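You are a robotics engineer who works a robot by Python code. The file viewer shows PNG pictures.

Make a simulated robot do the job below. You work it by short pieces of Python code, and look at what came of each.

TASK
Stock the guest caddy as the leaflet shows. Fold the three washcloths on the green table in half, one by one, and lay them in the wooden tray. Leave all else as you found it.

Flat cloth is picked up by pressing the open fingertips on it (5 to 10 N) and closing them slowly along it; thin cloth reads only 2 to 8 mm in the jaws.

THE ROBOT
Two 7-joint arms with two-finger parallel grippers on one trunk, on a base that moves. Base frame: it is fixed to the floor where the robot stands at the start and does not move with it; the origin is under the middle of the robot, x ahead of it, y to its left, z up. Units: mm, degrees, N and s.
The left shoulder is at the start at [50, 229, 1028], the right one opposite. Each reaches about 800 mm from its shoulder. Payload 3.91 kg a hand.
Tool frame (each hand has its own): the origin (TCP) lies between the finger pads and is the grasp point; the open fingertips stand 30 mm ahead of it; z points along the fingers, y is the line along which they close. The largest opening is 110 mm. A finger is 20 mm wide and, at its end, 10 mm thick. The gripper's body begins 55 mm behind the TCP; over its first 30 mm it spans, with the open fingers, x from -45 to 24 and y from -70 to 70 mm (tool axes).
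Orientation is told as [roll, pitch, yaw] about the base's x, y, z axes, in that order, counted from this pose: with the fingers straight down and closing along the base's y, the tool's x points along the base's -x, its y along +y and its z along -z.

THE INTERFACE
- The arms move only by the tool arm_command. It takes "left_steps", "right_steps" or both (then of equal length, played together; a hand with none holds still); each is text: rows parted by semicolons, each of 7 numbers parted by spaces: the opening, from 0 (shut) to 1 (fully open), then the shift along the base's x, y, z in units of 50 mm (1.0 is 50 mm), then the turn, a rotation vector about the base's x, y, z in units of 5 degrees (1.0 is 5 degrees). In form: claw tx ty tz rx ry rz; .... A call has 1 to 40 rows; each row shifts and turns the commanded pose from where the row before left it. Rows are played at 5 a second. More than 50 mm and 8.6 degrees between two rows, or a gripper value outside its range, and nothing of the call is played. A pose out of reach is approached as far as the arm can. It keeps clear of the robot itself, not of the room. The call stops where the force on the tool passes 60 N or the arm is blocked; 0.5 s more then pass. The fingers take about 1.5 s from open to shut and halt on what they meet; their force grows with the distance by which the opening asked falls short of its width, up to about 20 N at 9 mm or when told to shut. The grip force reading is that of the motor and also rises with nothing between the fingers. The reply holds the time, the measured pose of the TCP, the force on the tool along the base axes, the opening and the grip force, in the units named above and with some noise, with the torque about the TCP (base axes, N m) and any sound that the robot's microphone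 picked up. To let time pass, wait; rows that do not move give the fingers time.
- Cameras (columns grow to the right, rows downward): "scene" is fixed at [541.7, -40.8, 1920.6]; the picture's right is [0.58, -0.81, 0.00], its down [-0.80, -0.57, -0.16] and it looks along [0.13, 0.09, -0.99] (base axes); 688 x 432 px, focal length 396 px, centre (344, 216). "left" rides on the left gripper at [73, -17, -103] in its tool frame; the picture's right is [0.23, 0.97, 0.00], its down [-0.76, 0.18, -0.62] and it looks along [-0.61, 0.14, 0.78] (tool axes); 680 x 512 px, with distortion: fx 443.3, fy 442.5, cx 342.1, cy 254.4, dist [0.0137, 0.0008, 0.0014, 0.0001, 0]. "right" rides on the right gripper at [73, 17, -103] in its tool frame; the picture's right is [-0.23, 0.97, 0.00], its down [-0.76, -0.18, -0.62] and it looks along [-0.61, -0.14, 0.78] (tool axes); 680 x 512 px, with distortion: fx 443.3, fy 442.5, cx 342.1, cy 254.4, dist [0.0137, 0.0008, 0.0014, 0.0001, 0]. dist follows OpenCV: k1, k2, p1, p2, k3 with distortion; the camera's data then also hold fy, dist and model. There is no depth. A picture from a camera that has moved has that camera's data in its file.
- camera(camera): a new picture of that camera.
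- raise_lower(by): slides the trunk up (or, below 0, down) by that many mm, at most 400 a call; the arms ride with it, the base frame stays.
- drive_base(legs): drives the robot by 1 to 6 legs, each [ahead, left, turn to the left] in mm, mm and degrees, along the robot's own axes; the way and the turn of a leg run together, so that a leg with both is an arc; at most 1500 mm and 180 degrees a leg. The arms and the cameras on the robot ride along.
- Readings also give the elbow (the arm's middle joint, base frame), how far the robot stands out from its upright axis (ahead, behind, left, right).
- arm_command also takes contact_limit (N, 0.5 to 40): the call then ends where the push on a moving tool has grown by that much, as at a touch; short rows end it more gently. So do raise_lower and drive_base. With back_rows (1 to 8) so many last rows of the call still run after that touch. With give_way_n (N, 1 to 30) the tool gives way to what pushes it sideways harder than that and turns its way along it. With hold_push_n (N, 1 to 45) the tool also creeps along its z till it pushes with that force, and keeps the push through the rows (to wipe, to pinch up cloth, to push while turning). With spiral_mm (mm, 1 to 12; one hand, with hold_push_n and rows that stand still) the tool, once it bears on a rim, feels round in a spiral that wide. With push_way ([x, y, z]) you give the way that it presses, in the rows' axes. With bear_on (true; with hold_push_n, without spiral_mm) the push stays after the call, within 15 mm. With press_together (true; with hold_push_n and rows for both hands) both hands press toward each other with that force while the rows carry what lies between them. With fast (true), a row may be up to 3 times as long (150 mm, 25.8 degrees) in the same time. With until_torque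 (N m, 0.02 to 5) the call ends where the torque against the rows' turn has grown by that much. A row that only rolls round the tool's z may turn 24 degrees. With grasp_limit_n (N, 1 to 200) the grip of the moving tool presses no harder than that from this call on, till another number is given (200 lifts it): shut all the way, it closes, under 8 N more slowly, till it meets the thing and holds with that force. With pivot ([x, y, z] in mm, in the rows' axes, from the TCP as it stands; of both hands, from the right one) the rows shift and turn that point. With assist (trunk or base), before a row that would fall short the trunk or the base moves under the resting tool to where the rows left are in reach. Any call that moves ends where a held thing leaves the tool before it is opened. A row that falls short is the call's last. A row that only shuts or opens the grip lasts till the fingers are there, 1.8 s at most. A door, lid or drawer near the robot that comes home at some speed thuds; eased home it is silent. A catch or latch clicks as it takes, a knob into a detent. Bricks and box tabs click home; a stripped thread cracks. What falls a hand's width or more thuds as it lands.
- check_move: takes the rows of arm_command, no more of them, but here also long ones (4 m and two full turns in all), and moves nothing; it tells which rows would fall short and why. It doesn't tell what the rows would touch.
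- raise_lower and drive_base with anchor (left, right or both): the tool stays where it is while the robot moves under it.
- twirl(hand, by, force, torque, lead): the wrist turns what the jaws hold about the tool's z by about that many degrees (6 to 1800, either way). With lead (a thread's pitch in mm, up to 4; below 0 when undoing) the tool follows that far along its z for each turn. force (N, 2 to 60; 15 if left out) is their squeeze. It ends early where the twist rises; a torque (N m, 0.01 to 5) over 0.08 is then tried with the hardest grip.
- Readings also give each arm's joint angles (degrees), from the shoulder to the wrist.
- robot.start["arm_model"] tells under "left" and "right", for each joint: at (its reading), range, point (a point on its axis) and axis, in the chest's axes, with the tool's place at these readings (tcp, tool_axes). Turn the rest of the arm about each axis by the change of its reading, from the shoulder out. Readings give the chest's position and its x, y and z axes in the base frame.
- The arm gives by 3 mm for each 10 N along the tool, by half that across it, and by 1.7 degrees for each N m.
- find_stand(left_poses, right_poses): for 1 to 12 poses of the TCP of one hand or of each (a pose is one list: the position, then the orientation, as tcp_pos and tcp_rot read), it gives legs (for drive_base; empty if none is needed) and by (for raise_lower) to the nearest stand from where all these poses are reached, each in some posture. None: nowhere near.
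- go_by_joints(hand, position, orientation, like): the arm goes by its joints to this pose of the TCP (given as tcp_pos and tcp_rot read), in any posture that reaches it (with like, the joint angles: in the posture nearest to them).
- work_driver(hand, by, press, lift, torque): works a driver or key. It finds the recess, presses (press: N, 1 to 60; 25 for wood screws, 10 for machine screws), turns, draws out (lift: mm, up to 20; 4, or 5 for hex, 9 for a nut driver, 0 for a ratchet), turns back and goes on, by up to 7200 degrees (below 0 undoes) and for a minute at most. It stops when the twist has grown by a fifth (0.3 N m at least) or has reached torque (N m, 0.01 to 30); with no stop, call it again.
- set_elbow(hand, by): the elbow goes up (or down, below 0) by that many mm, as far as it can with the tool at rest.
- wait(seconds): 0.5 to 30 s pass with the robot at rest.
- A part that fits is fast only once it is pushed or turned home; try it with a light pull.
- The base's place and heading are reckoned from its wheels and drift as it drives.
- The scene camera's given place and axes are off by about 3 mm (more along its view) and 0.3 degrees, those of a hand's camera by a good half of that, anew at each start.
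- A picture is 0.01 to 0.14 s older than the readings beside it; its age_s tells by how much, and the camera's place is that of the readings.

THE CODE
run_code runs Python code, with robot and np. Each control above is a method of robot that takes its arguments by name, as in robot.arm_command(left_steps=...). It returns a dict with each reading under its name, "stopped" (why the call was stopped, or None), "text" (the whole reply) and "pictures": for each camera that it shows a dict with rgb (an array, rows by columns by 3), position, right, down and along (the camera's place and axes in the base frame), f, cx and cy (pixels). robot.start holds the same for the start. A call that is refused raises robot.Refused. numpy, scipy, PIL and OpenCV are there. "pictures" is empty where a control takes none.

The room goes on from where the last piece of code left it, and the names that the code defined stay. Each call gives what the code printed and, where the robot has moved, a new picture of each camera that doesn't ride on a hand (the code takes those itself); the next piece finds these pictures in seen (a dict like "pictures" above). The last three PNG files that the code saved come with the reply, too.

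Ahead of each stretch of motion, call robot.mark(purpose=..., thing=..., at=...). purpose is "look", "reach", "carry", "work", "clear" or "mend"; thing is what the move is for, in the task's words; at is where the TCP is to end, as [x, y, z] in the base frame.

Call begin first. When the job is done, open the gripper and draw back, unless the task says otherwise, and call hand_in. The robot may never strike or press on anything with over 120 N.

Request:
begin()

```text
The code runs in /workdir/runs/start0.
time_s: 0.0
left_tcp_pos: [463.8, 26.1, 969.6]
left_tcp_rot: [-0.2, 0.0, -0.1]
left_ft_force: [0.0, 0.0, 0.0]
left_wrist_torque: [0.0, 0.0, 0.0]
left_gripper_width: 110.0
left_grasp_force: 0.0
left_joint angles: [101.5, 15.9, -81.6, 84.4, -79.9, 102.2, -109.7]
left_elbow: [346.9, 295.1, 1092.0]
right_tcp_pos: [366.2, -307.7, 995.4]
right_tcp_rot: [0.2, 0.1, 0.5]
right_ft_force: [0.0, 0.0, 0.0]
right_wrist_torque: [0.0, 0.0, 0.0]
right_gripper_width: 110.0
right_grasp_force: 0.1
right_joint angles: [-15.6, 125.5, 29.1, 114.9, -54.8, 84.1, -143.5]
right_elbow: [116.9, -476.0, 1204.9]
trunk travel left (down, up): [-248.0, 255.0]
robot x, y, heading: [1.0, 1.1, -0.2]
stands out: [510.0, 300.0, 360.0, 550.0]
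chest position: [-0.1, -0.0, 1028.2]
chest axes: [[1.0, 0.0, 0.0], [0.0, 1.0, 0.0], [0.0, 0.0, 1.0]]
at 0 s; pictures: scene
```

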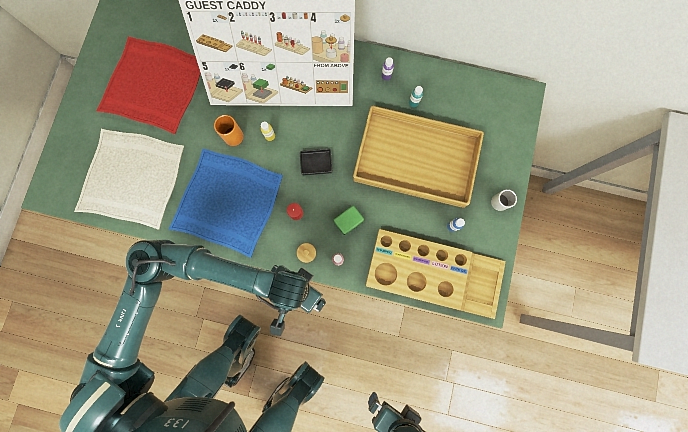

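```python
from PIL import Image
import cv2, json
print(robot.start.keys())
print({k:v for k,v in robot.start.items() if k not in('pictures','text')})
def save(p,name,scale=1):
    im=Image.fromarray(p['rgb'].astype(np.uint8))
    if scale!=1: im=im.resize((int(im.width*scale),int(im.height*scale)),Image.LANCZOS)
    im.save(name)
for c in ['scene','left','right']:
    r=robot.camera(camera=c)
    p=r['pictures'][c]
    print(c,{k:v for k,v in p.items() if k!='rgb'})
    save(p,c+'.png',2 if c=='scene' else 1)
    globals()['p_'+c]=p
```

```text
dict_keys(['stopped', 'text', 'time_s', 'left_tcp_pos', 'left_tcp_rot', 'left_ft_force', 'left_wrist_torque', 'left_gripper_width', 'left_grasp_force', 'left_joint angles', 'left_elbow', 'right_tcp_pos', 'right_tcp_rot', 'right_ft_force', 'right_wrist_torque', 'right_gripper_width', 'right_grasp_force', 'right_joint angles', 'right_elbow', 'trunk travel left (down, up)', 'robot x, y, heading', 'stands out', 'chest position', 'chest axes', 'pictures', 'arm_model'])
{'stopped': None, 'time_s': 0.0, 'left_tcp_pos': [463.8, 26.1, 969.6], 'left_tcp_rot': [-0.2, 0.0, -0.1], 'left_ft_force': [0.0, 0.0, 0.0], 'left_wrist_torque': [0.0, 0.0, 0.0], 'left_gripper_width': 110.0, 'left_grasp_force': 0.0, 'left_joint angles': [101.5, 15.9, -81.6, 84.4, -79.9, 102.2, -109.7], 'left_elbow': [346.9, 295.1, 1092.0], 'right_tcp_pos': [366.2, -307.7, 995.4], 'right_tcp_rot': [0.2, 0.1, 0.5], 'right_ft_force': [0.0, 0.0, 0.0], 'right_wrist_torque': [0.0, 0.0, 0.0], 'right_gripper_width': 110.0, 'right_grasp_force': 0.1, 'right_joint angles': [-15.6, 125.5, 29.1, 114.9, -54.8, 84.1, -143.5], 'right_elbow': [116.9, -476.0, 1204.9], 'trunk travel left (down, up)': [-248.0, 255.0], 'robot x, y, heading': [1.0, 1.1, -0.2], 'stands out': [510.0, 300.0, 360.0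, 550.0], 'chest position': [-0.1, -0.0, 1028.2], 'chest axes': [[1.0, 0.0, 0.0], [0.0, 1.0, 0.0], [0.0, 0.0, 1.0]], 'arm_model': {'left': {'at': [101.5, 15.94, -81.62, 84.41, -79.86, 102.24, -109.69], 'range': [[-66.0, 170.0], [-23.0, 147.0], [-147.0, 147.0], [2.0, 144.0], [-164.0, 164.0], [-115.0, 115.0], [-172.0, 172.0]], 'point': [[50.0, 164.6, 0.0], [50.0, 229.0, 0.0], [137.6, 254.5, 17.8], [346.8, 295.1, 63.4], [396.6, 214.1, 87.4], [463.5, 26.4, 131.2], [463.5, 26.3, 76.2]], 'axis': [[0.0, -1.0, 0.0], [-0.1994, 0.0, 0.9799], [-0.9422, -0.2747, -0.1917], [0.2365, -0.1401, -0.9615], [-0.3278, 0.92, -0.2147], [0.942, 0.3356, -0.0003], [-0.0007, 0.0027, 1.0]], 'slides': [False, False, False, False, False, False, False], 'tcp': [463.6, 25.9, -58.8], 'tool_axes': [[-1.0, 0.0015, -0.0007], [0.0015, 1.0, -0.0027], [0.0007, -0.0027, -1.0]]}, 'right': {'at': [-15.58, 125.53, 29.12, 114.86, -54.84, 84.09, -143.48], 'range': [[-66.0, 170.0], [-23.0, 147.0], [-147.0, 147.0], [2.0, 144.0], [-164.0, 164.0], [-115.0, 115.0], [-172.0, 172.0]], 'point': [[50.0, -164.6, 0.0], [50.0, -229.0, 0.0], [64.5, -304.7, 52.1], [117.3, -475.6, 176.5], [204.4, -430.6, 178.0], [366.5, -308.4, 157.2], [366.4, -308.2, 102.2]], 'axis': [[0.0, -1.0, 0.0], [-0.9632, 0.0, 0.2686], [0.1561, -0.8138, 0.5597], [-0.2777, 0.5076, 0.8156], [0.7945, 0.5987, -0.1021], [-0.6015, 0.7989, 0.004], [-0.0016, 0.0037, -1.0]], 'slides': [False, False, False, False, False, False, False], 'tcp': [366.2, -307.7, -32.8], 'tool_axes': [[-1.0, -0.008, 0.0016], [-0.008, 1.0, 0.0038], [-0.0016, 0.0037, -1.0]]}}}
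scene {'position': array([ 541.7,  -40.8, 1920.6]), 'right': array([ 0.5812, -0.8138,  0.    ]), 'down': array([-0.8033, -0.5737, -0.1599]), 'along': array([ 0.1301,  0.0929, -0.9871]), 'f': 395.7, 'cx': 344.0, 'cy': 216.0, 'age_s': 0.05}
left {'position': array([ 391.7,    8.8, 1072.2]), 'right': array([-0.2266,  0.974 , -0.0038]), 'down': array([0.7608, 0.1794, 0.6238]), 'along': array([ 0.6082,  0.1384, -0.7816]), 'f': 443.3, 'cx': 342.1, 'cy': 254.4, 'fy': 442.5, 'dist': array([0.0137, 0.0008, 0.0014, 0.0001, 0.    ]), 'model': 'radial', 'age_s': 0.054}
right {'position': array([ 293.3, -291.3, 1099.5]), 'right': array([0.2186, 0.9758, 0.0027]), 'down': array([ 0.7638, -0.1728,  0.6219]), 'along': array([ 0.6073, -0.1338, -0.7831]), 'f': 443.3, 'cx': 342.1, 'cy': 254.4, 'fy': 442.5, 'dist': array([0.0137, 0.0008, 0.0014, 0.0001, 0.    ]), 'model': 'radial', 'age_s': 0.033}
at 0 s; pictures: scene.png, left.png, right.png
```

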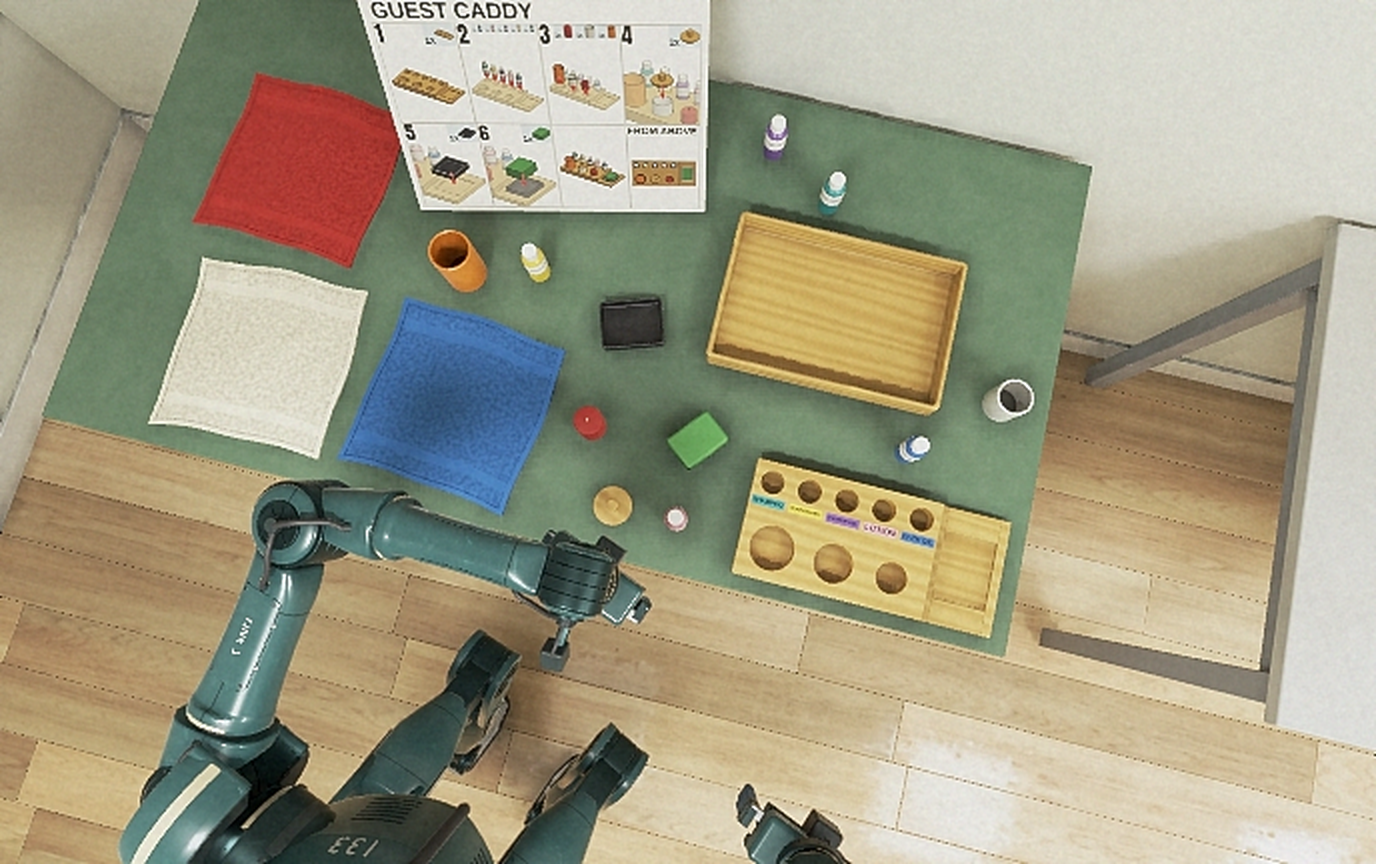

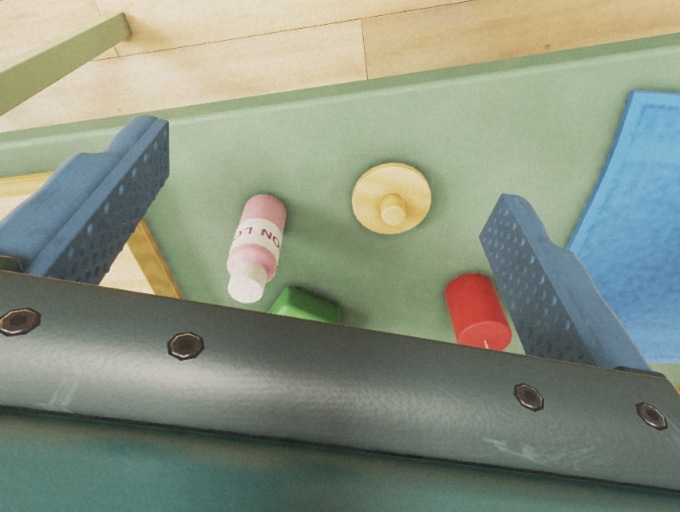

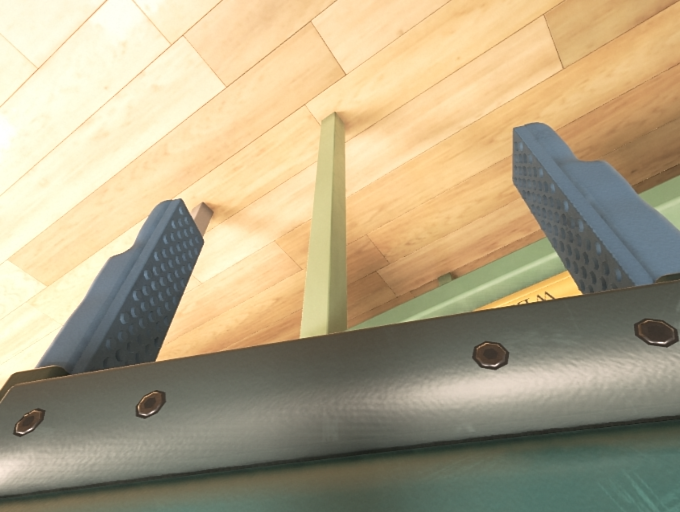

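```python
def avg(c,n=8):
    acc=[]
    for i in range(n):
        p=robot.camera(camera=c)['pictures'][c]
        acc.append(p['rgb'].astype(float))
    q=dict(p); q['rgb']=np.mean(acc,0)
    return q
S0=avg('scene',20)
def crop(p,box,name,scale=4):
    im=Image.fromarray(np.clip(p['rgb'],0,255).astype(np.uint8)).crop(box)
    im=im.resize((int(im.width*scale),int(im.height*scale)),Image.LANCZOS); im.save(name)
crop(S0,(175,0,365,112),'a.png',7)
crop(S0,(355,200,525,330),'b.png',7)
crop(S0,(200,100,380,280),'c.png',6)
```

```text
at 0 s; pictures: a.png, b.png, c.png
```

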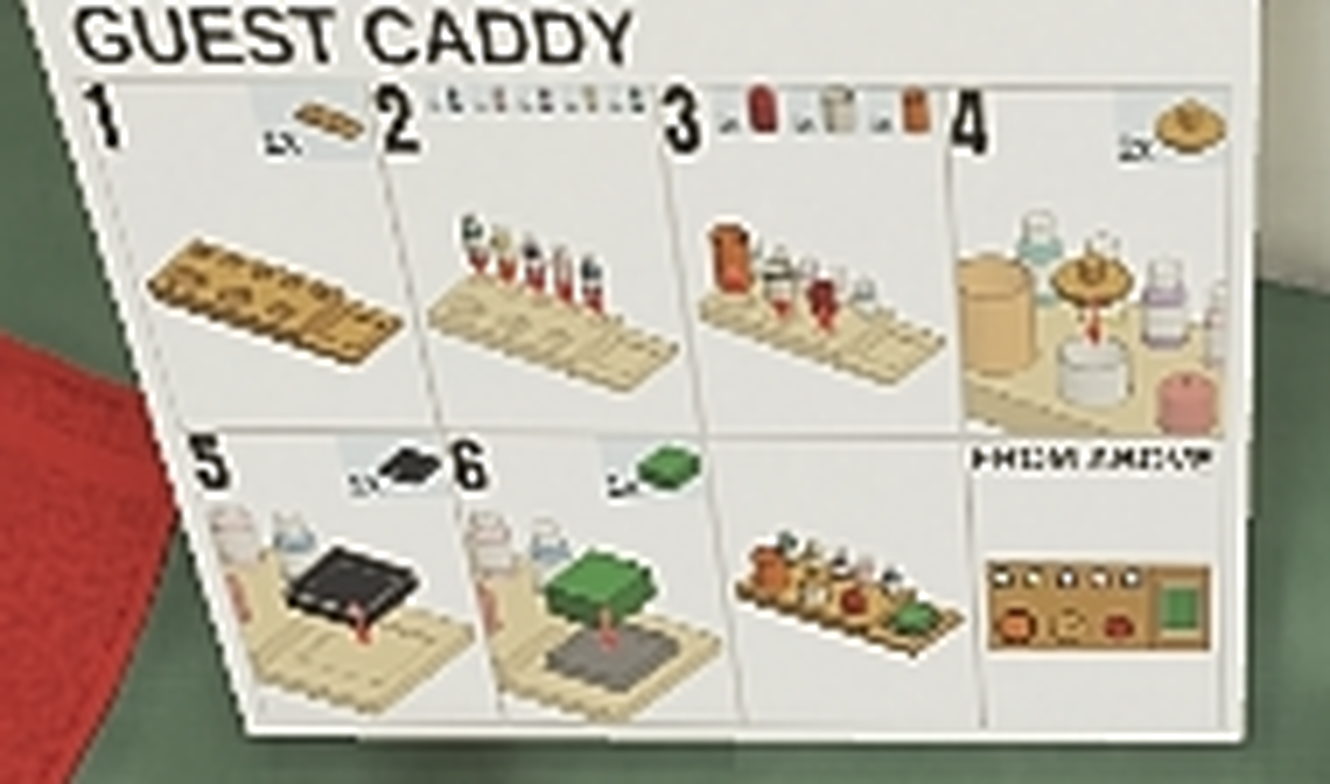

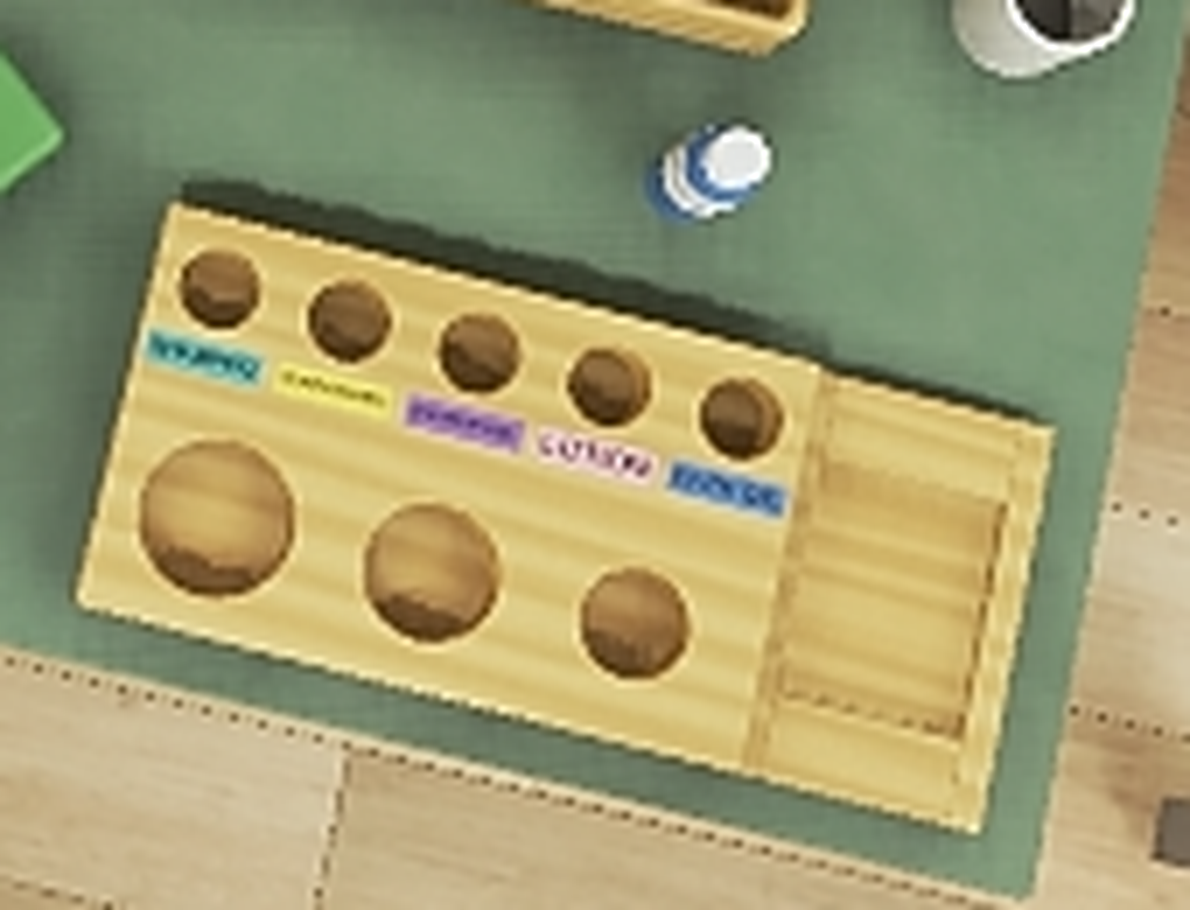

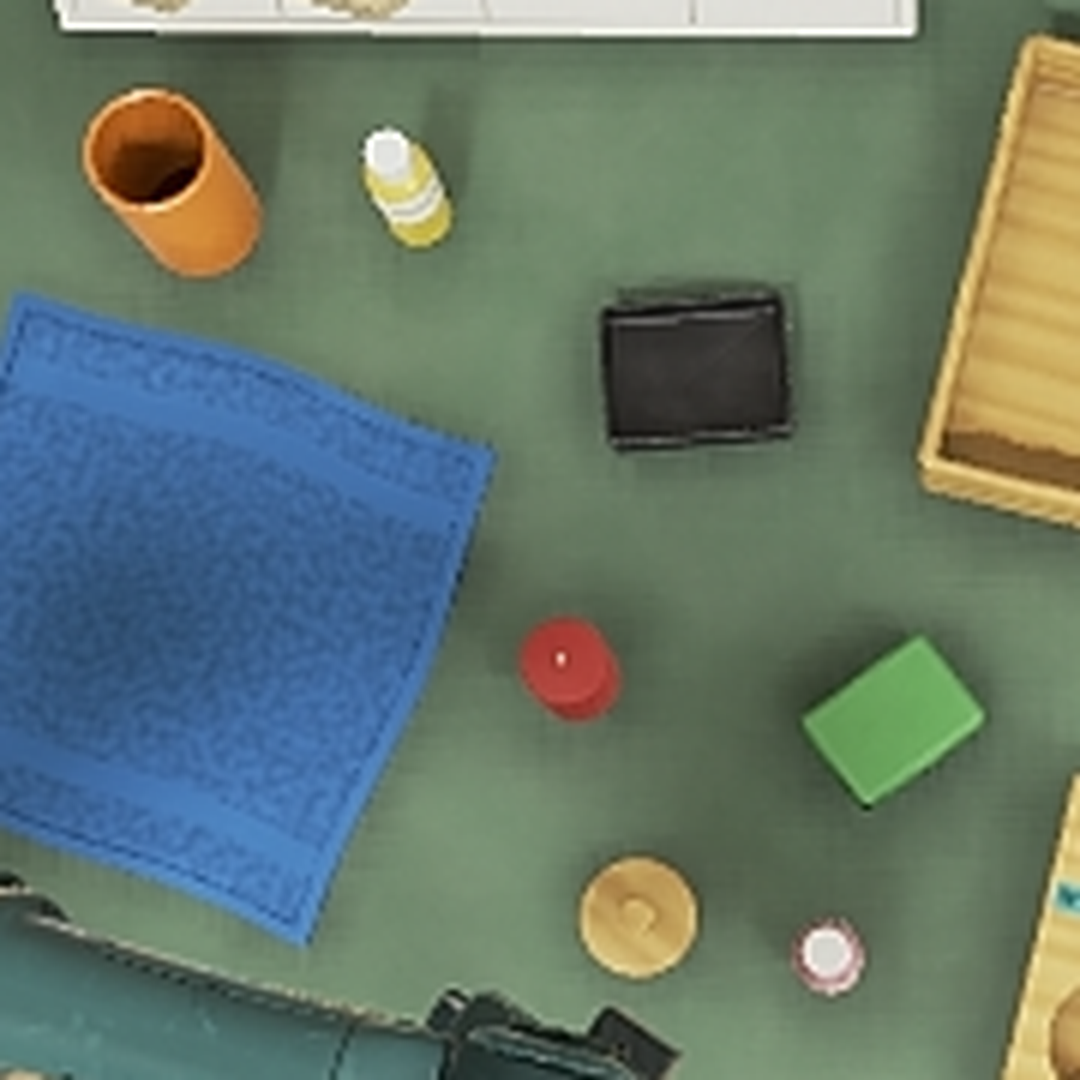

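```python
from scipy.spatial.transform import Rotation as Rot
from scipy.optimize import least_squares
np.set_printoptions(precision=1,suppress=True)
def Kof(p): return np.array([[p['f'],0,p['cx']],[0,p.get('fy',p['f']),p['cy']],[0,0,1.]])
def ray(p,u,v):
    if 'dist' in p:
        xy=cv2.undistortPoints(np.array([[[u,v]]],float),Kof(p),np.array(p['dist'],float))[0,0]
    else: xy=((u-p['cx'])/p['f'],(v-p['cy'])/p['f'])
    d=np.array(p['right'])*xy[0]+np.array(p['down'])*xy[1]+np.array(p['along'])
    return np.array(p['position'],float),d/np.linalg.norm(d)
def atz(p,u,v,z):
    o,d=ray(p,u,v); return o+d*(z-o[2])/d[2]
def proj(p,X):
    X=np.atleast_2d(np.array(X,float))-p['position']
    c=np.stack([X@p['right'],X@p['down'],X@p['along']],1)
    x=c[:,0]/c[:,2]; y=c[:,1]/c[:,2]
    if 'dist' in p:
        k1,k2,p1,p2,k3=p['dist']; r2=x*x+y*y; k=1+k1*r2+k2*r2**2
        x,y=x*k+2*p1*x*y+p2*(r2+2*x*x), y*k+p1*(r2+2*y*y)+2*p2*x*y
    return np.stack([p['f']*x+p['cx'],p.get('fy',p['f'])*y+p['cy']],1)
def tri(*obs):
    A=np.zeros((3,3));b=np.zeros(3)
    rs=[ray(*o) for o in obs]
    for o,d in rs:
        M=np.eye(3)-np.outer(d,d);A+=M;b+=M@o
    X=np.linalg.solve(A,b)
    return X,[round(float(np.linalg.norm(np.cross(X-o,d))),1) for o,d in rs]
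L0=avg('left',8); R0=avg('right',8)
print('cloth corner',tri((S0,250.3,257),(L0,630,91)))
print('lid knob',tri((S0,305.9,251.7),(L0,393,213)))
print('lid',tri((S0,306,252.3),(L0,391,198)))
print('pink cap',tri((S0,337.4,258.2),(L0,245,288)))
print('wick',tri((S0,293,209.3),(L0,487,348)))
print('soap corner',tri((S0,344,233.8),(L0,288,287)))
crop(L0,(180,130,560,380),'a.png',3)
crop(S0,(340,40,550,245),'b.png',5)
crop(S0,(10,20,300,270),'c.png',4)
```

```text
cloth corner (array([441.6, 214.7, 777.8]), [3.8, 3.8])
lid knob (array([545. ,  85.1, 818.4]), [5.8, 5.8])
lid (array([543.9,  85.4, 800.5]), [6.3, 6.3])
pink cap (array([576.7,  -0.5, 883.8]), [6.5, 6.5])
wick (array([618.9, 177.8, 857.3]), [6.2, 6.2])
soap corner (array([647.2,  27.8, 801.3]), [6.9, 6.9])
at 0 s; pictures: a.png, b.png, c.png
```

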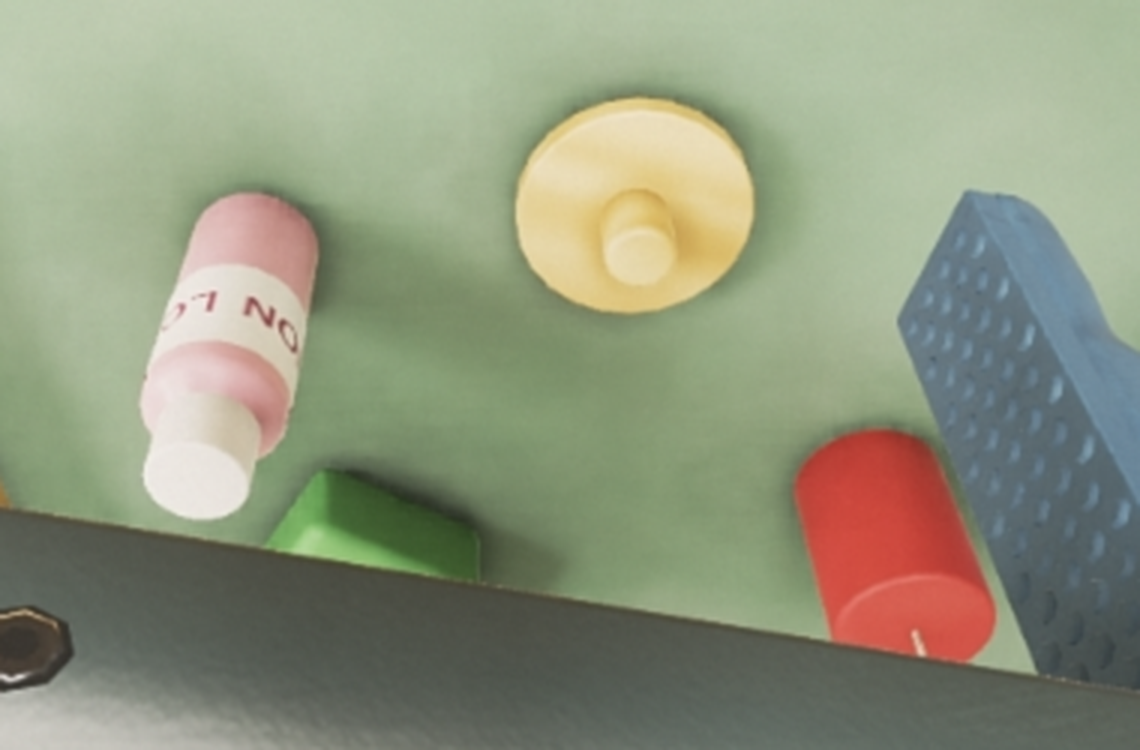

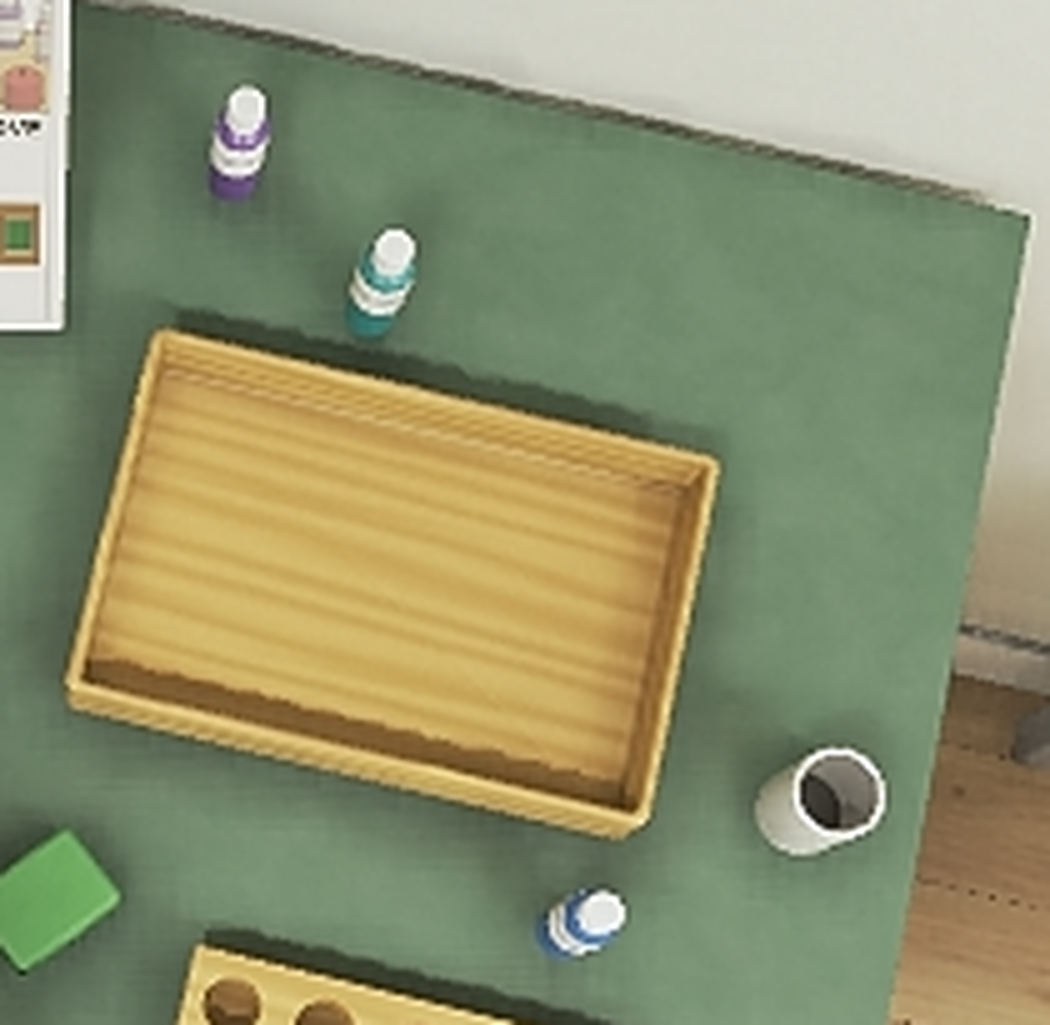

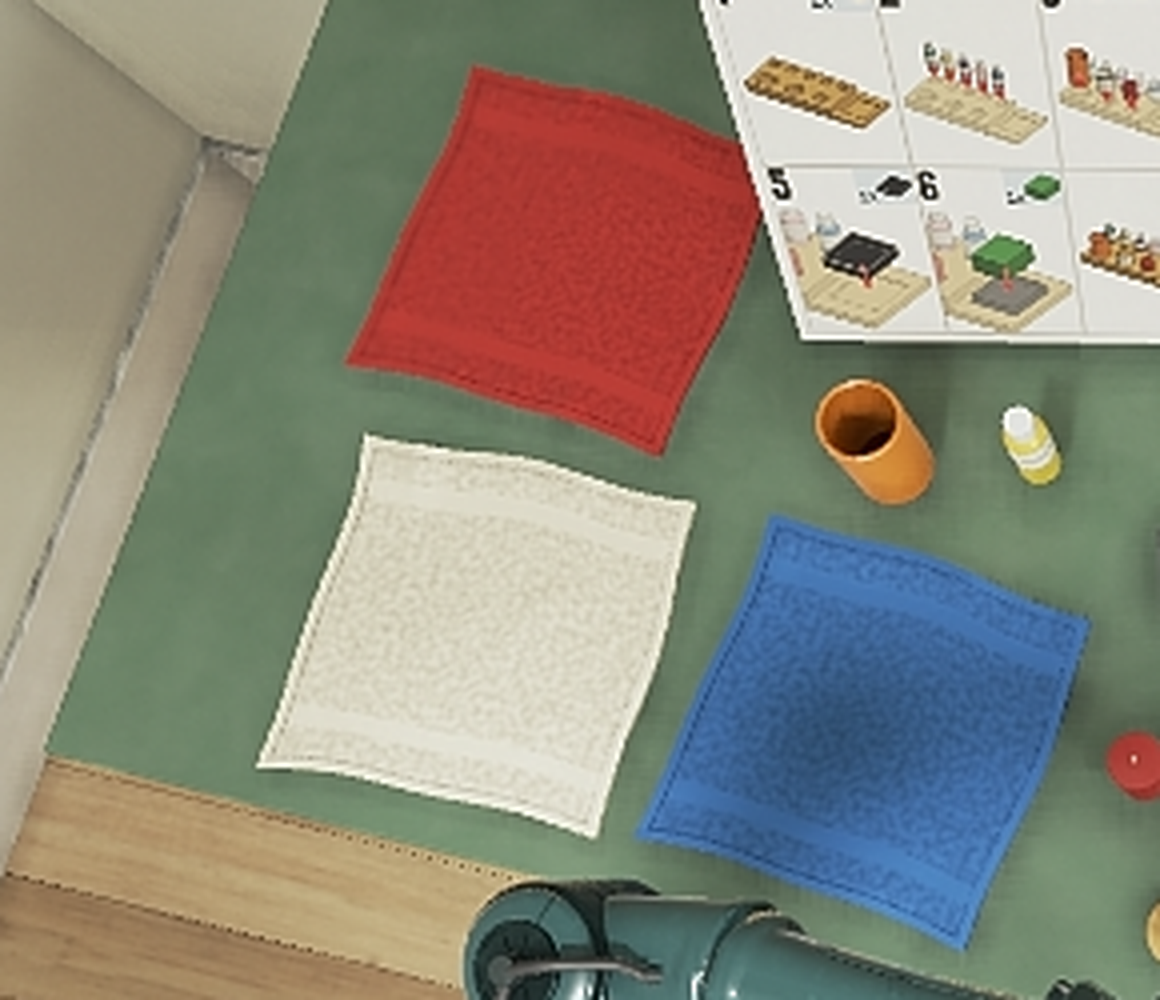

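```python
def ortho(p,z,x0,x1,y0,y1,res=1.0,grid=100,name=None,yaw=0,org=(0,0)):
    # picture up = +x, picture left = +y (in a frame turned by yaw about org)
    xs=np.arange(x1,x0,-res); ys=np.arange(y1,y0,-res)
    X,Y=np.meshgrid(xs,ys,indexing='ij')
    c,s=np.cos(np.radians(yaw)),np.sin(np.radians(yaw))
    P=np.stack([org[0]+c*X.ravel()-s*Y.ravel(),org[1]+s*X.ravel()+c*Y.ravel(),np.full(X.size,z)],1)
    uv=proj(p,P).astype(np.float32)
    dep=(P-p['position'])@p['along']; uv[dep<10]=-100
    im=cv2.remap(np.clip(p['rgb'],0,255).astype(np.uint8),uv[:,0].reshape(X.shape),uv[:,1].reshape(X.shape),cv2.INTER_CUBIC)
    if grid:
        ov=im.copy()
        for x in np.arange(np.ceil(x0/grid)*grid,x1,grid):
            r=int(round((x1-x)/res)); cv2.line(ov,(0,r),(im.shape[1],r),(255,255,255),1)
        for y in np.arange(np.ceil(y0/grid)*grid,y1,grid):
            r=int(round((y1-y)/res)); cv2.line(ov,(r,0),(r,im.shape[0]),(255,255,255),1)
        im=cv2.addWeighted(im,0.7,ov,0.3,0)
        for x in np.arange(np.ceil(x0/grid)*grid,x1,grid):
            r=int(round((x1-x)/res)); cv2.putText(im,'%d'%x,(2,r-2),0,0.45,(255,0,255),1)
        for y in np.arange(np.ceil(y0/grid)*grid,y1,grid):
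            r=int(round((y1-y)/res)); cv2.putText(im,'%d'%y,(r+2,12),0,0.45,(255,0,255),1)
    if name: Image.fromarray(im).save(name)
    return im
ZT=785
ortho(S0,ZT,-100,1500,-700,1300,1.5,100,'a.png')
for n,uv in dict(FL=(22,208),FR=(502,327.5),BR=(545.5,83),Bm=(360,41),Lm=(98,0)).items(): print(n,atz(S0,*uv,ZT))
```

```text
FL [164.7 844.2 785. ]
FR [ 691.1 -474.   785. ]
BR [1388.6 -197.4  785. ]
Bm [1172.3  348.   785. ]
Lm [ 803.3 1110.2  785. ]
at 0 s; pictures: a.png
```

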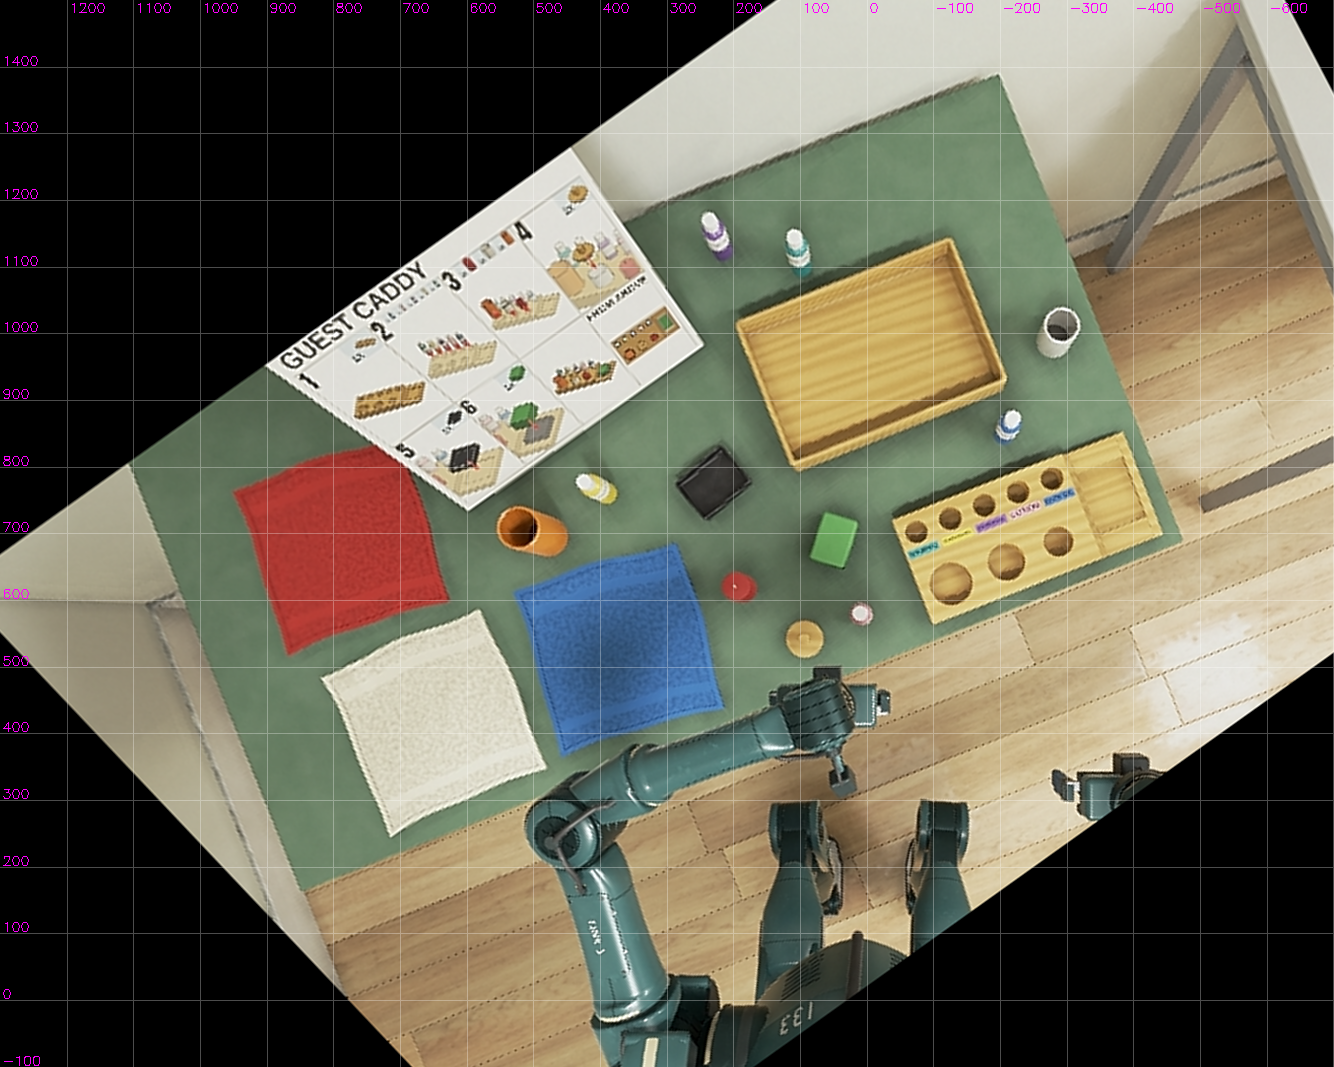

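```python
TY=21.8
RT=Rot.from_euler('z',TY,degrees=True).as_matrix()
def T(X): return np.array(X,float)@RT      # base -> table axes
def B(X): return np.array(X,float)@RT.T    # table -> base
ortho(S0,ZT,250,1300,-850,850,1.15,100,'a.png',yaw=TY)
def ts(u,v,z): return T(atz(S0,u,v,z))
cr=lambda x,y,box,s:(box[0]+x/s-0.5,box[1]+y/s-0.5)
bb=(340,40);bc=(200,100);bd=(355,200)
it={'purple':(cr(246,105,bb,5),885),'teal':(cr(395,248,bb,5),885),'blue':(cr(602,910,bb,5),885),'jar':(cr(840,793,bb,5),860),
'yellow':(cr(388,152,bc,6),885),'pink':(cr(828,953,bc,6),885),'tumbler':(cr(145,148,bc,6),895),'candle':(cr(565,661,bc,6),850),'lid':(cr(639,917,bc,6),795),
'soap':(cr(895,720,bc,6),810),'dish':(cr(696,371,bc,6),795)}
for k,(uv,z) in it.items(): print(k,ts(*uv,z),atz(S0,*uv,z))
for k,xy in dict(h1=(220,288),h2=(349,320),h3=(480,353),h4=(610,385),h5=(741,418),H1=(217,519),H2=(432,571),H3=(635,622),c1=(174,202),c2=(77,600),c3=(826,366),c4=(748,769)).items(): print(k,ts(*cr(*xy,bd,7),815))
for k,xy in dict(t1=(160,330),t2=(720,460),t3=(648,820),t4=(66,685)).items(): print(k,ts(*cr(*xy,bb,5),835))
for k,uv in dict(a=(210.5,105.5),b=(352.5,105.5),c=(179,0),d=(354.5,0)).items(): print('leaf',k,ts(*uv,ZT),ts(*uv,1000))
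```

```text
purple [1114.1 -216.3  885. ] [1114.7  212.9  885. ]
teal [1049.4 -316.3  885. ] [1091.8   96.1  885. ]
blue [ 709.2 -500.6  885. ] [ 844.4 -201.4  885. ]
jar [ 809. -621.  860.] [ 981.8 -276.1  860. ]
yellow [845.6  74.7 885. ] [757.4 383.4 885. ]
pink [ 538.1 -209.3  885. ] [577.4   5.5 885. ]
tumbler [817.8 179.6 895. ] [692.6 470.4 895. ]
candle [640.5 -59.3 850. ] [616.8 182.8 850. ]
lid [ 537.8 -115.8  795. ] [542.3  92.2 795. ]
soap [ 655.9 -211.6  810. ] [687.6  47.1 810. ]
dish [803.5 -75.4 795. ] [774.1 228.4 795. ]
h1 [ 621.7 -327.3  815. ]
h2 [ 621.4 -380.2  815. ]
h3 [ 620.9 -433.8  815. ]
h4 [ 620.8 -486.7  815. ]
h5 [ 620.3 -539.8  815. ]
H1 [ 532.1 -346.4  815. ]
H2 [ 532.5 -433.1  815. ]
H3 [ 532.1 -514.7  815. ]
c1 [ 651.1 -301.7  815. ]
c2 [ 488.3 -299.9  815. ]
c3 [ 648.6 -568.8  815. ]
c4 [ 487.2 -568.6  815. ]
t1 [ 994.1 -197.7  835. ]
t2 [ 993.3 -529.   835. ]
t3 [ 775.9 -528.4  835. ]
t4 [ 774.2 -194.4  835. ]
leaf a [901.1 280.4 785. ] [ 822.8  182.1 1000. ]
leaf b [1003.7 -139.6  785. ] [ 906.1 -158.4 1000. ]
leaf c [1219.5  481.5  785. ] [1080.9  345.1 1000. ]
leaf d [1352.3  -62.3  785. ] [1188.7  -95.7 1000. ]
at 0 s; pictures: a.png
```

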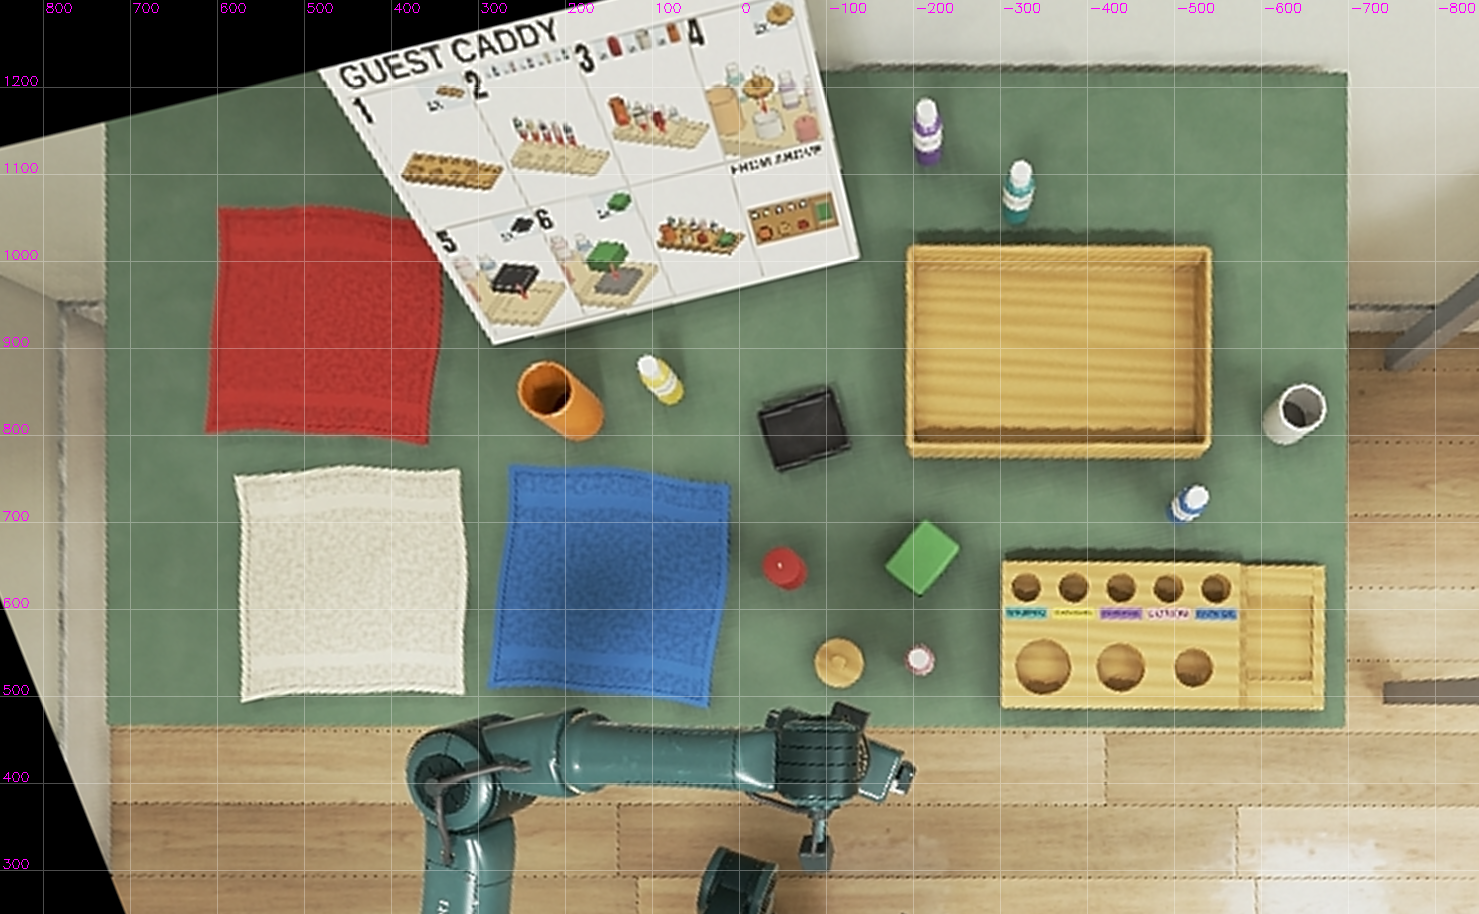

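```python
R00=np.diag([-1.,1,-1])
def Rtool(rpy): return Rot.from_euler('xyz',rpy,degrees=True).as_matrix()@R00
def rpy_of(R): return Rot.from_matrix(R@R00.T).as_euler('xyz',degrees=True)
def TR(yaw,tilt=0,roll=0):
    # table-axes yaw; tilt>0 points the fingers forward (away from the camera side)
    return (Rot.from_euler('z',TY+yaw,degrees=True)*Rot.from_euler('y',-tilt,degrees=True)*Rot.from_euler('x',roll,degrees=True)).as_matrix()@R00
def pose(p,R): return [float(x) for x in list(B(p))+list(rpy_of(R))]
print(TR(0,45)[:,2],rpy_of(TR(0,45)))
for tilt in (0,30,45,60,80):
    for h in ('left','right'):
        try:
            r=robot.find_stand(**{h+'_poses':[pose([1114,-216,875],TR(0,tilt))]})
            print(tilt,h,r['text'])
        except Exception as e: print(tilt,h,e)
crop(S0,(50,230,430,432),'a.png',3.5)
```

```text
[ 0.7  0.3 -0.7] [  0.  -45.   21.8]
0 left legs: [[1050.0, -525.0, 0.0]]
by: -100.0
0 right legs: None
by: None
30 left legs: [[300.0, 75.0, 0.0], [0.0, 0.0, -60.0]]
by: -100.0
30 right legs: [[300.0, 0.0, 0.0], [0.0, 0.0, 90.0]]
by: -100.0
45 left legs: [[300.0, 0.0, 0.0], [0.0, 0.0, -60.0]]
by: -100.0
45 right legs: [[300.0, 0.0, 0.0], [0.0, 0.0, 90.0]]
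by: -100.0
60 left legs: [[375.0, -225.0, 0.0], [0.0, 0.0, -30.0]]
by: -100.0
60 right legs: [[300.0, -75.0, 0.0], [0.0, 0.0, 90.0]]
by: 0.0
80 left legs: [[300.0, -75.0, 0.0], [0.0, 0.0, -30.0]]
by: -100.0
80 right legs: [[225.0, 150.0, 0.0], [0.0, 0.0, 60.0]]
by: -100.0
at 0 s; pictures: scene, a.png
```

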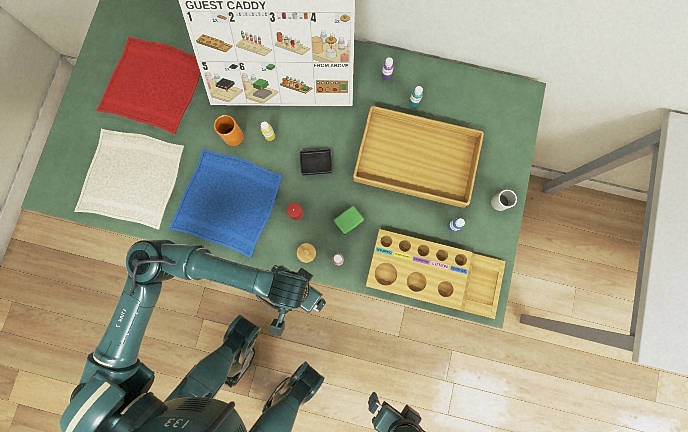

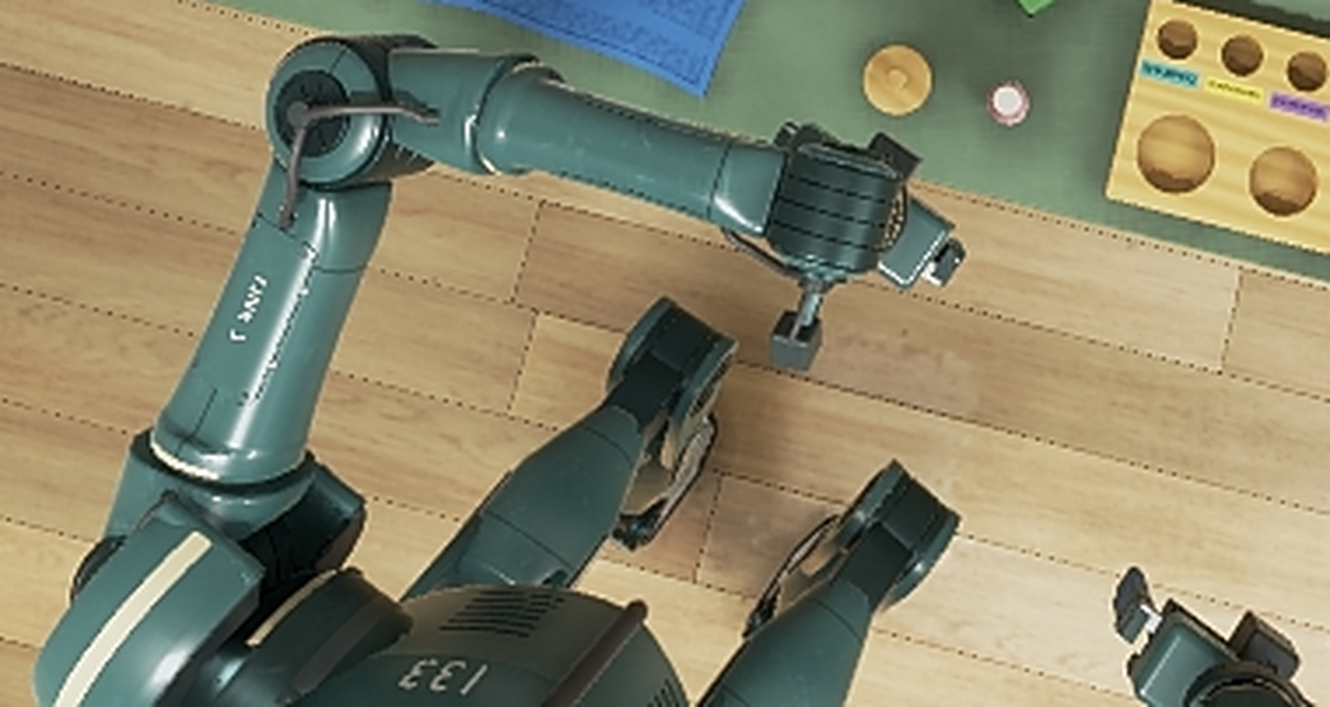

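```python
AM=robot.start['arm_model']
def fk(h,q):
    m=AM[h]; R=np.eye(3); t=np.zeros(3); pts=[]
    for i in range(7):
        p=np.array(m['point'][i]); a=np.array(m['axis'][i]); a=a/np.linalg.norm(a)
        pts.append(R@p+t)
        Ri=Rot.from_rotvec(a*np.radians(q[i]-m['at'][i])).as_matrix()
        t=R@(p-Ri@p)+t; R=R@Ri
    return R@np.array(m['tcp'])+t, R@np.array(m['tool_axes']).T, pts
for h in AM:
    p,R,pts=fk(h,AM[h]['at']); print(h,np.linalg.norm(pts[3]-pts[1]),np.linalg.norm(pts[5]-pts[3]),np.linalg.norm(p-pts[5]))
    q=list(AM[h]['at']); 
    for e in (2,10,20,30,144):
        q[3]=e; pts=fk(h,q)[2]; print(e,np.linalg.norm(pts[5]-pts[1]))
def stand_of(r):
    if r['legs'] is None: return None
    x,y,a=1,1.1,-0.2
    for l in r['legs']:
        c,s=np.cos(np.radians(a)),np.sin(np.radians(a)); x+=c*l[0]-s*l[1]; y+=s*l[0]+c*l[1]; a+=l[2]
    return T([x,y,0])[:2],a-TY,r['by']
for u in (800,850,900,925,950,975):
    r=robot.find_stand(left_poses=[pose([u,-130,815],TR(0))],right_poses=[pose([u,-530,815],TR(0))]); print(u,stand_of(r))
for tilt in (30,40,50,60,70,80):
  for yaw in (0,-20):
    r=robot.find_stand(left_poses=[pose([1114,-216,875],TR(yaw,tilt)),pose([1049,-316,875],TR(yaw,tilt))]); print(tilt,yaw,stand_of(r))
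```

```text
left 310.61070490245504 300.6915695525899 190.00068420929438
2 610.5950649743219
10 611.1583763771325
20 607.6775686111271
30 599.5732171077249
144 226.77567135383381
right 310.6333851986937 300.71410010174117 190.00152630965889
2 610.6428056024902
10 611.2023845254411
20 607.7166118389954
30 599.6069982459233
144 226.74223025961152
800 (array([ 320.9, -209.4]), -7.0, 0.0)
850 (array([ 320.9, -209.4]), -7.0, 0.0)
900 (array([ 320.9, -209.4]), -7.0, 0.0)
925 None
950 None
975 None
30 0 (array([ 292.8, -278.9]), -82.0, -100.0)
30 -20 (array([307.6, -42.2]), -82.0, -100.0)
40 0 (array([307.6, -42.2]), -82.0, -100.0)
40 -20 (array([307.6, -42.2]), -82.0, -100.0)
50 0 (array([ 251.4, -181.3]), -82.0, 0.0)
50 -20 (array([ 251.4, -181.3]), -52.0, 0.0)
60 0 (array([ 251.4, -181.3]), -52.0, 0.0)
60 -20 (array([ 251.4, -181.3]), -52.0, 0.0)
70 0 (array([ 251.4, -181.3]), -52.0, -100.0)
70 -20 (array([ 251.4, -181.3]), -52.0, -100.0)
80 0 (array([ 251.4, -181.3]), -52.0, -100.0)
80 -20 (array([ 251.4, -181.3]), -52.0, -100.0)
at 0 s; pictures: scene
```

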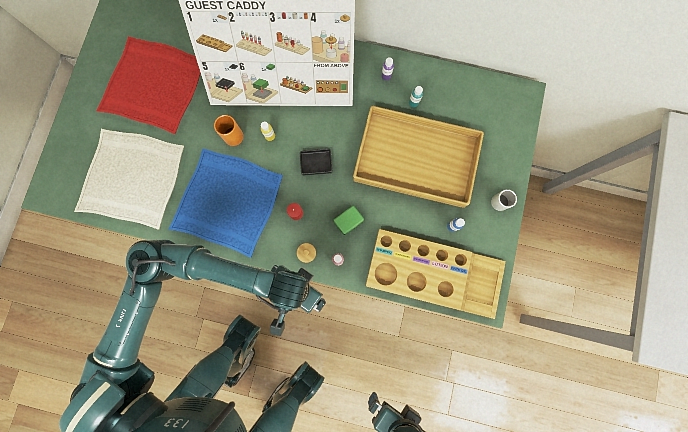

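```python
def probe(x,y,a,rad=560):
    out={}
    for h,s in (('left',1),('right',-1)):
        ps=[]
        for az in (0,s*60,s*110):
            Rz=Rot.from_euler('z',a,degrees=True).as_matrix()
            p=Rz@np.array([50+rad*np.cos(np.radians(az)),s*229+rad*np.sin(np.radians(az)),0])+[x,y,900]
            ps.append([float(v) for v in list(p)+[0,0,a+az+s*120]])
        out[h+'_poses']=ps
    return stand_of(robot.find_stand(**out))
for a in (-30,-15,15):
    for x,y in ((300,-75),(375,-225),(375,-150),(375,-75),(450,-300),(450,-225)):
        print(a-TY,T([x+1,y+1,0])[:2],'->',probe(x+1,y+1,a))
```

```text
-51.8 [ 252.  -180.5] -> (array([ 251.4, -181.3]), -52.0, 100.0)
-51.8 [ 265.9 -347.6] -> None
-51.8 [ 293.8 -278. ] -> None
-51.8 [ 321.6 -208.3] -> None
-51.8 [ 307.7 -445.1] -> None
-51.8 [ 335.6 -375.5] -> None
-36.8 [ 252.  -180.5] -> (array([ 251.4, -181.3]), -37.0, 100.0)
-36.8 [ 265.9 -347.6] -> None
-36.8 [ 293.8 -278. ] -> None
-36.8 [ 321.6 -208.3] -> None
-36.8 [ 307.7 -445.1] -> None
-36.8 [ 335.6 -375.5] -> None
-6.800000000000001 [ 252.  -180.5] -> (array([ 251.4, -181.3]), -7.0, 100.0)
-6.800000000000001 [ 265.9 -347.6] -> (array([ 264.7, -348.4]), -7.0, 100.0)
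-6.800000000000001 [ 293.8 -278. ] -> (array([ 292.8, -278.9]), -7.0, 100.0)
-6.800000000000001 [ 321.6 -208.3] -> (array([ 320.9, -209.4]), -7.0, 100.0)
-6.800000000000001 [ 307.7 -445.1] -> None
-6.800000000000001 [ 335.6 -375.5] -> None
at 0 s; pictures: scene
```

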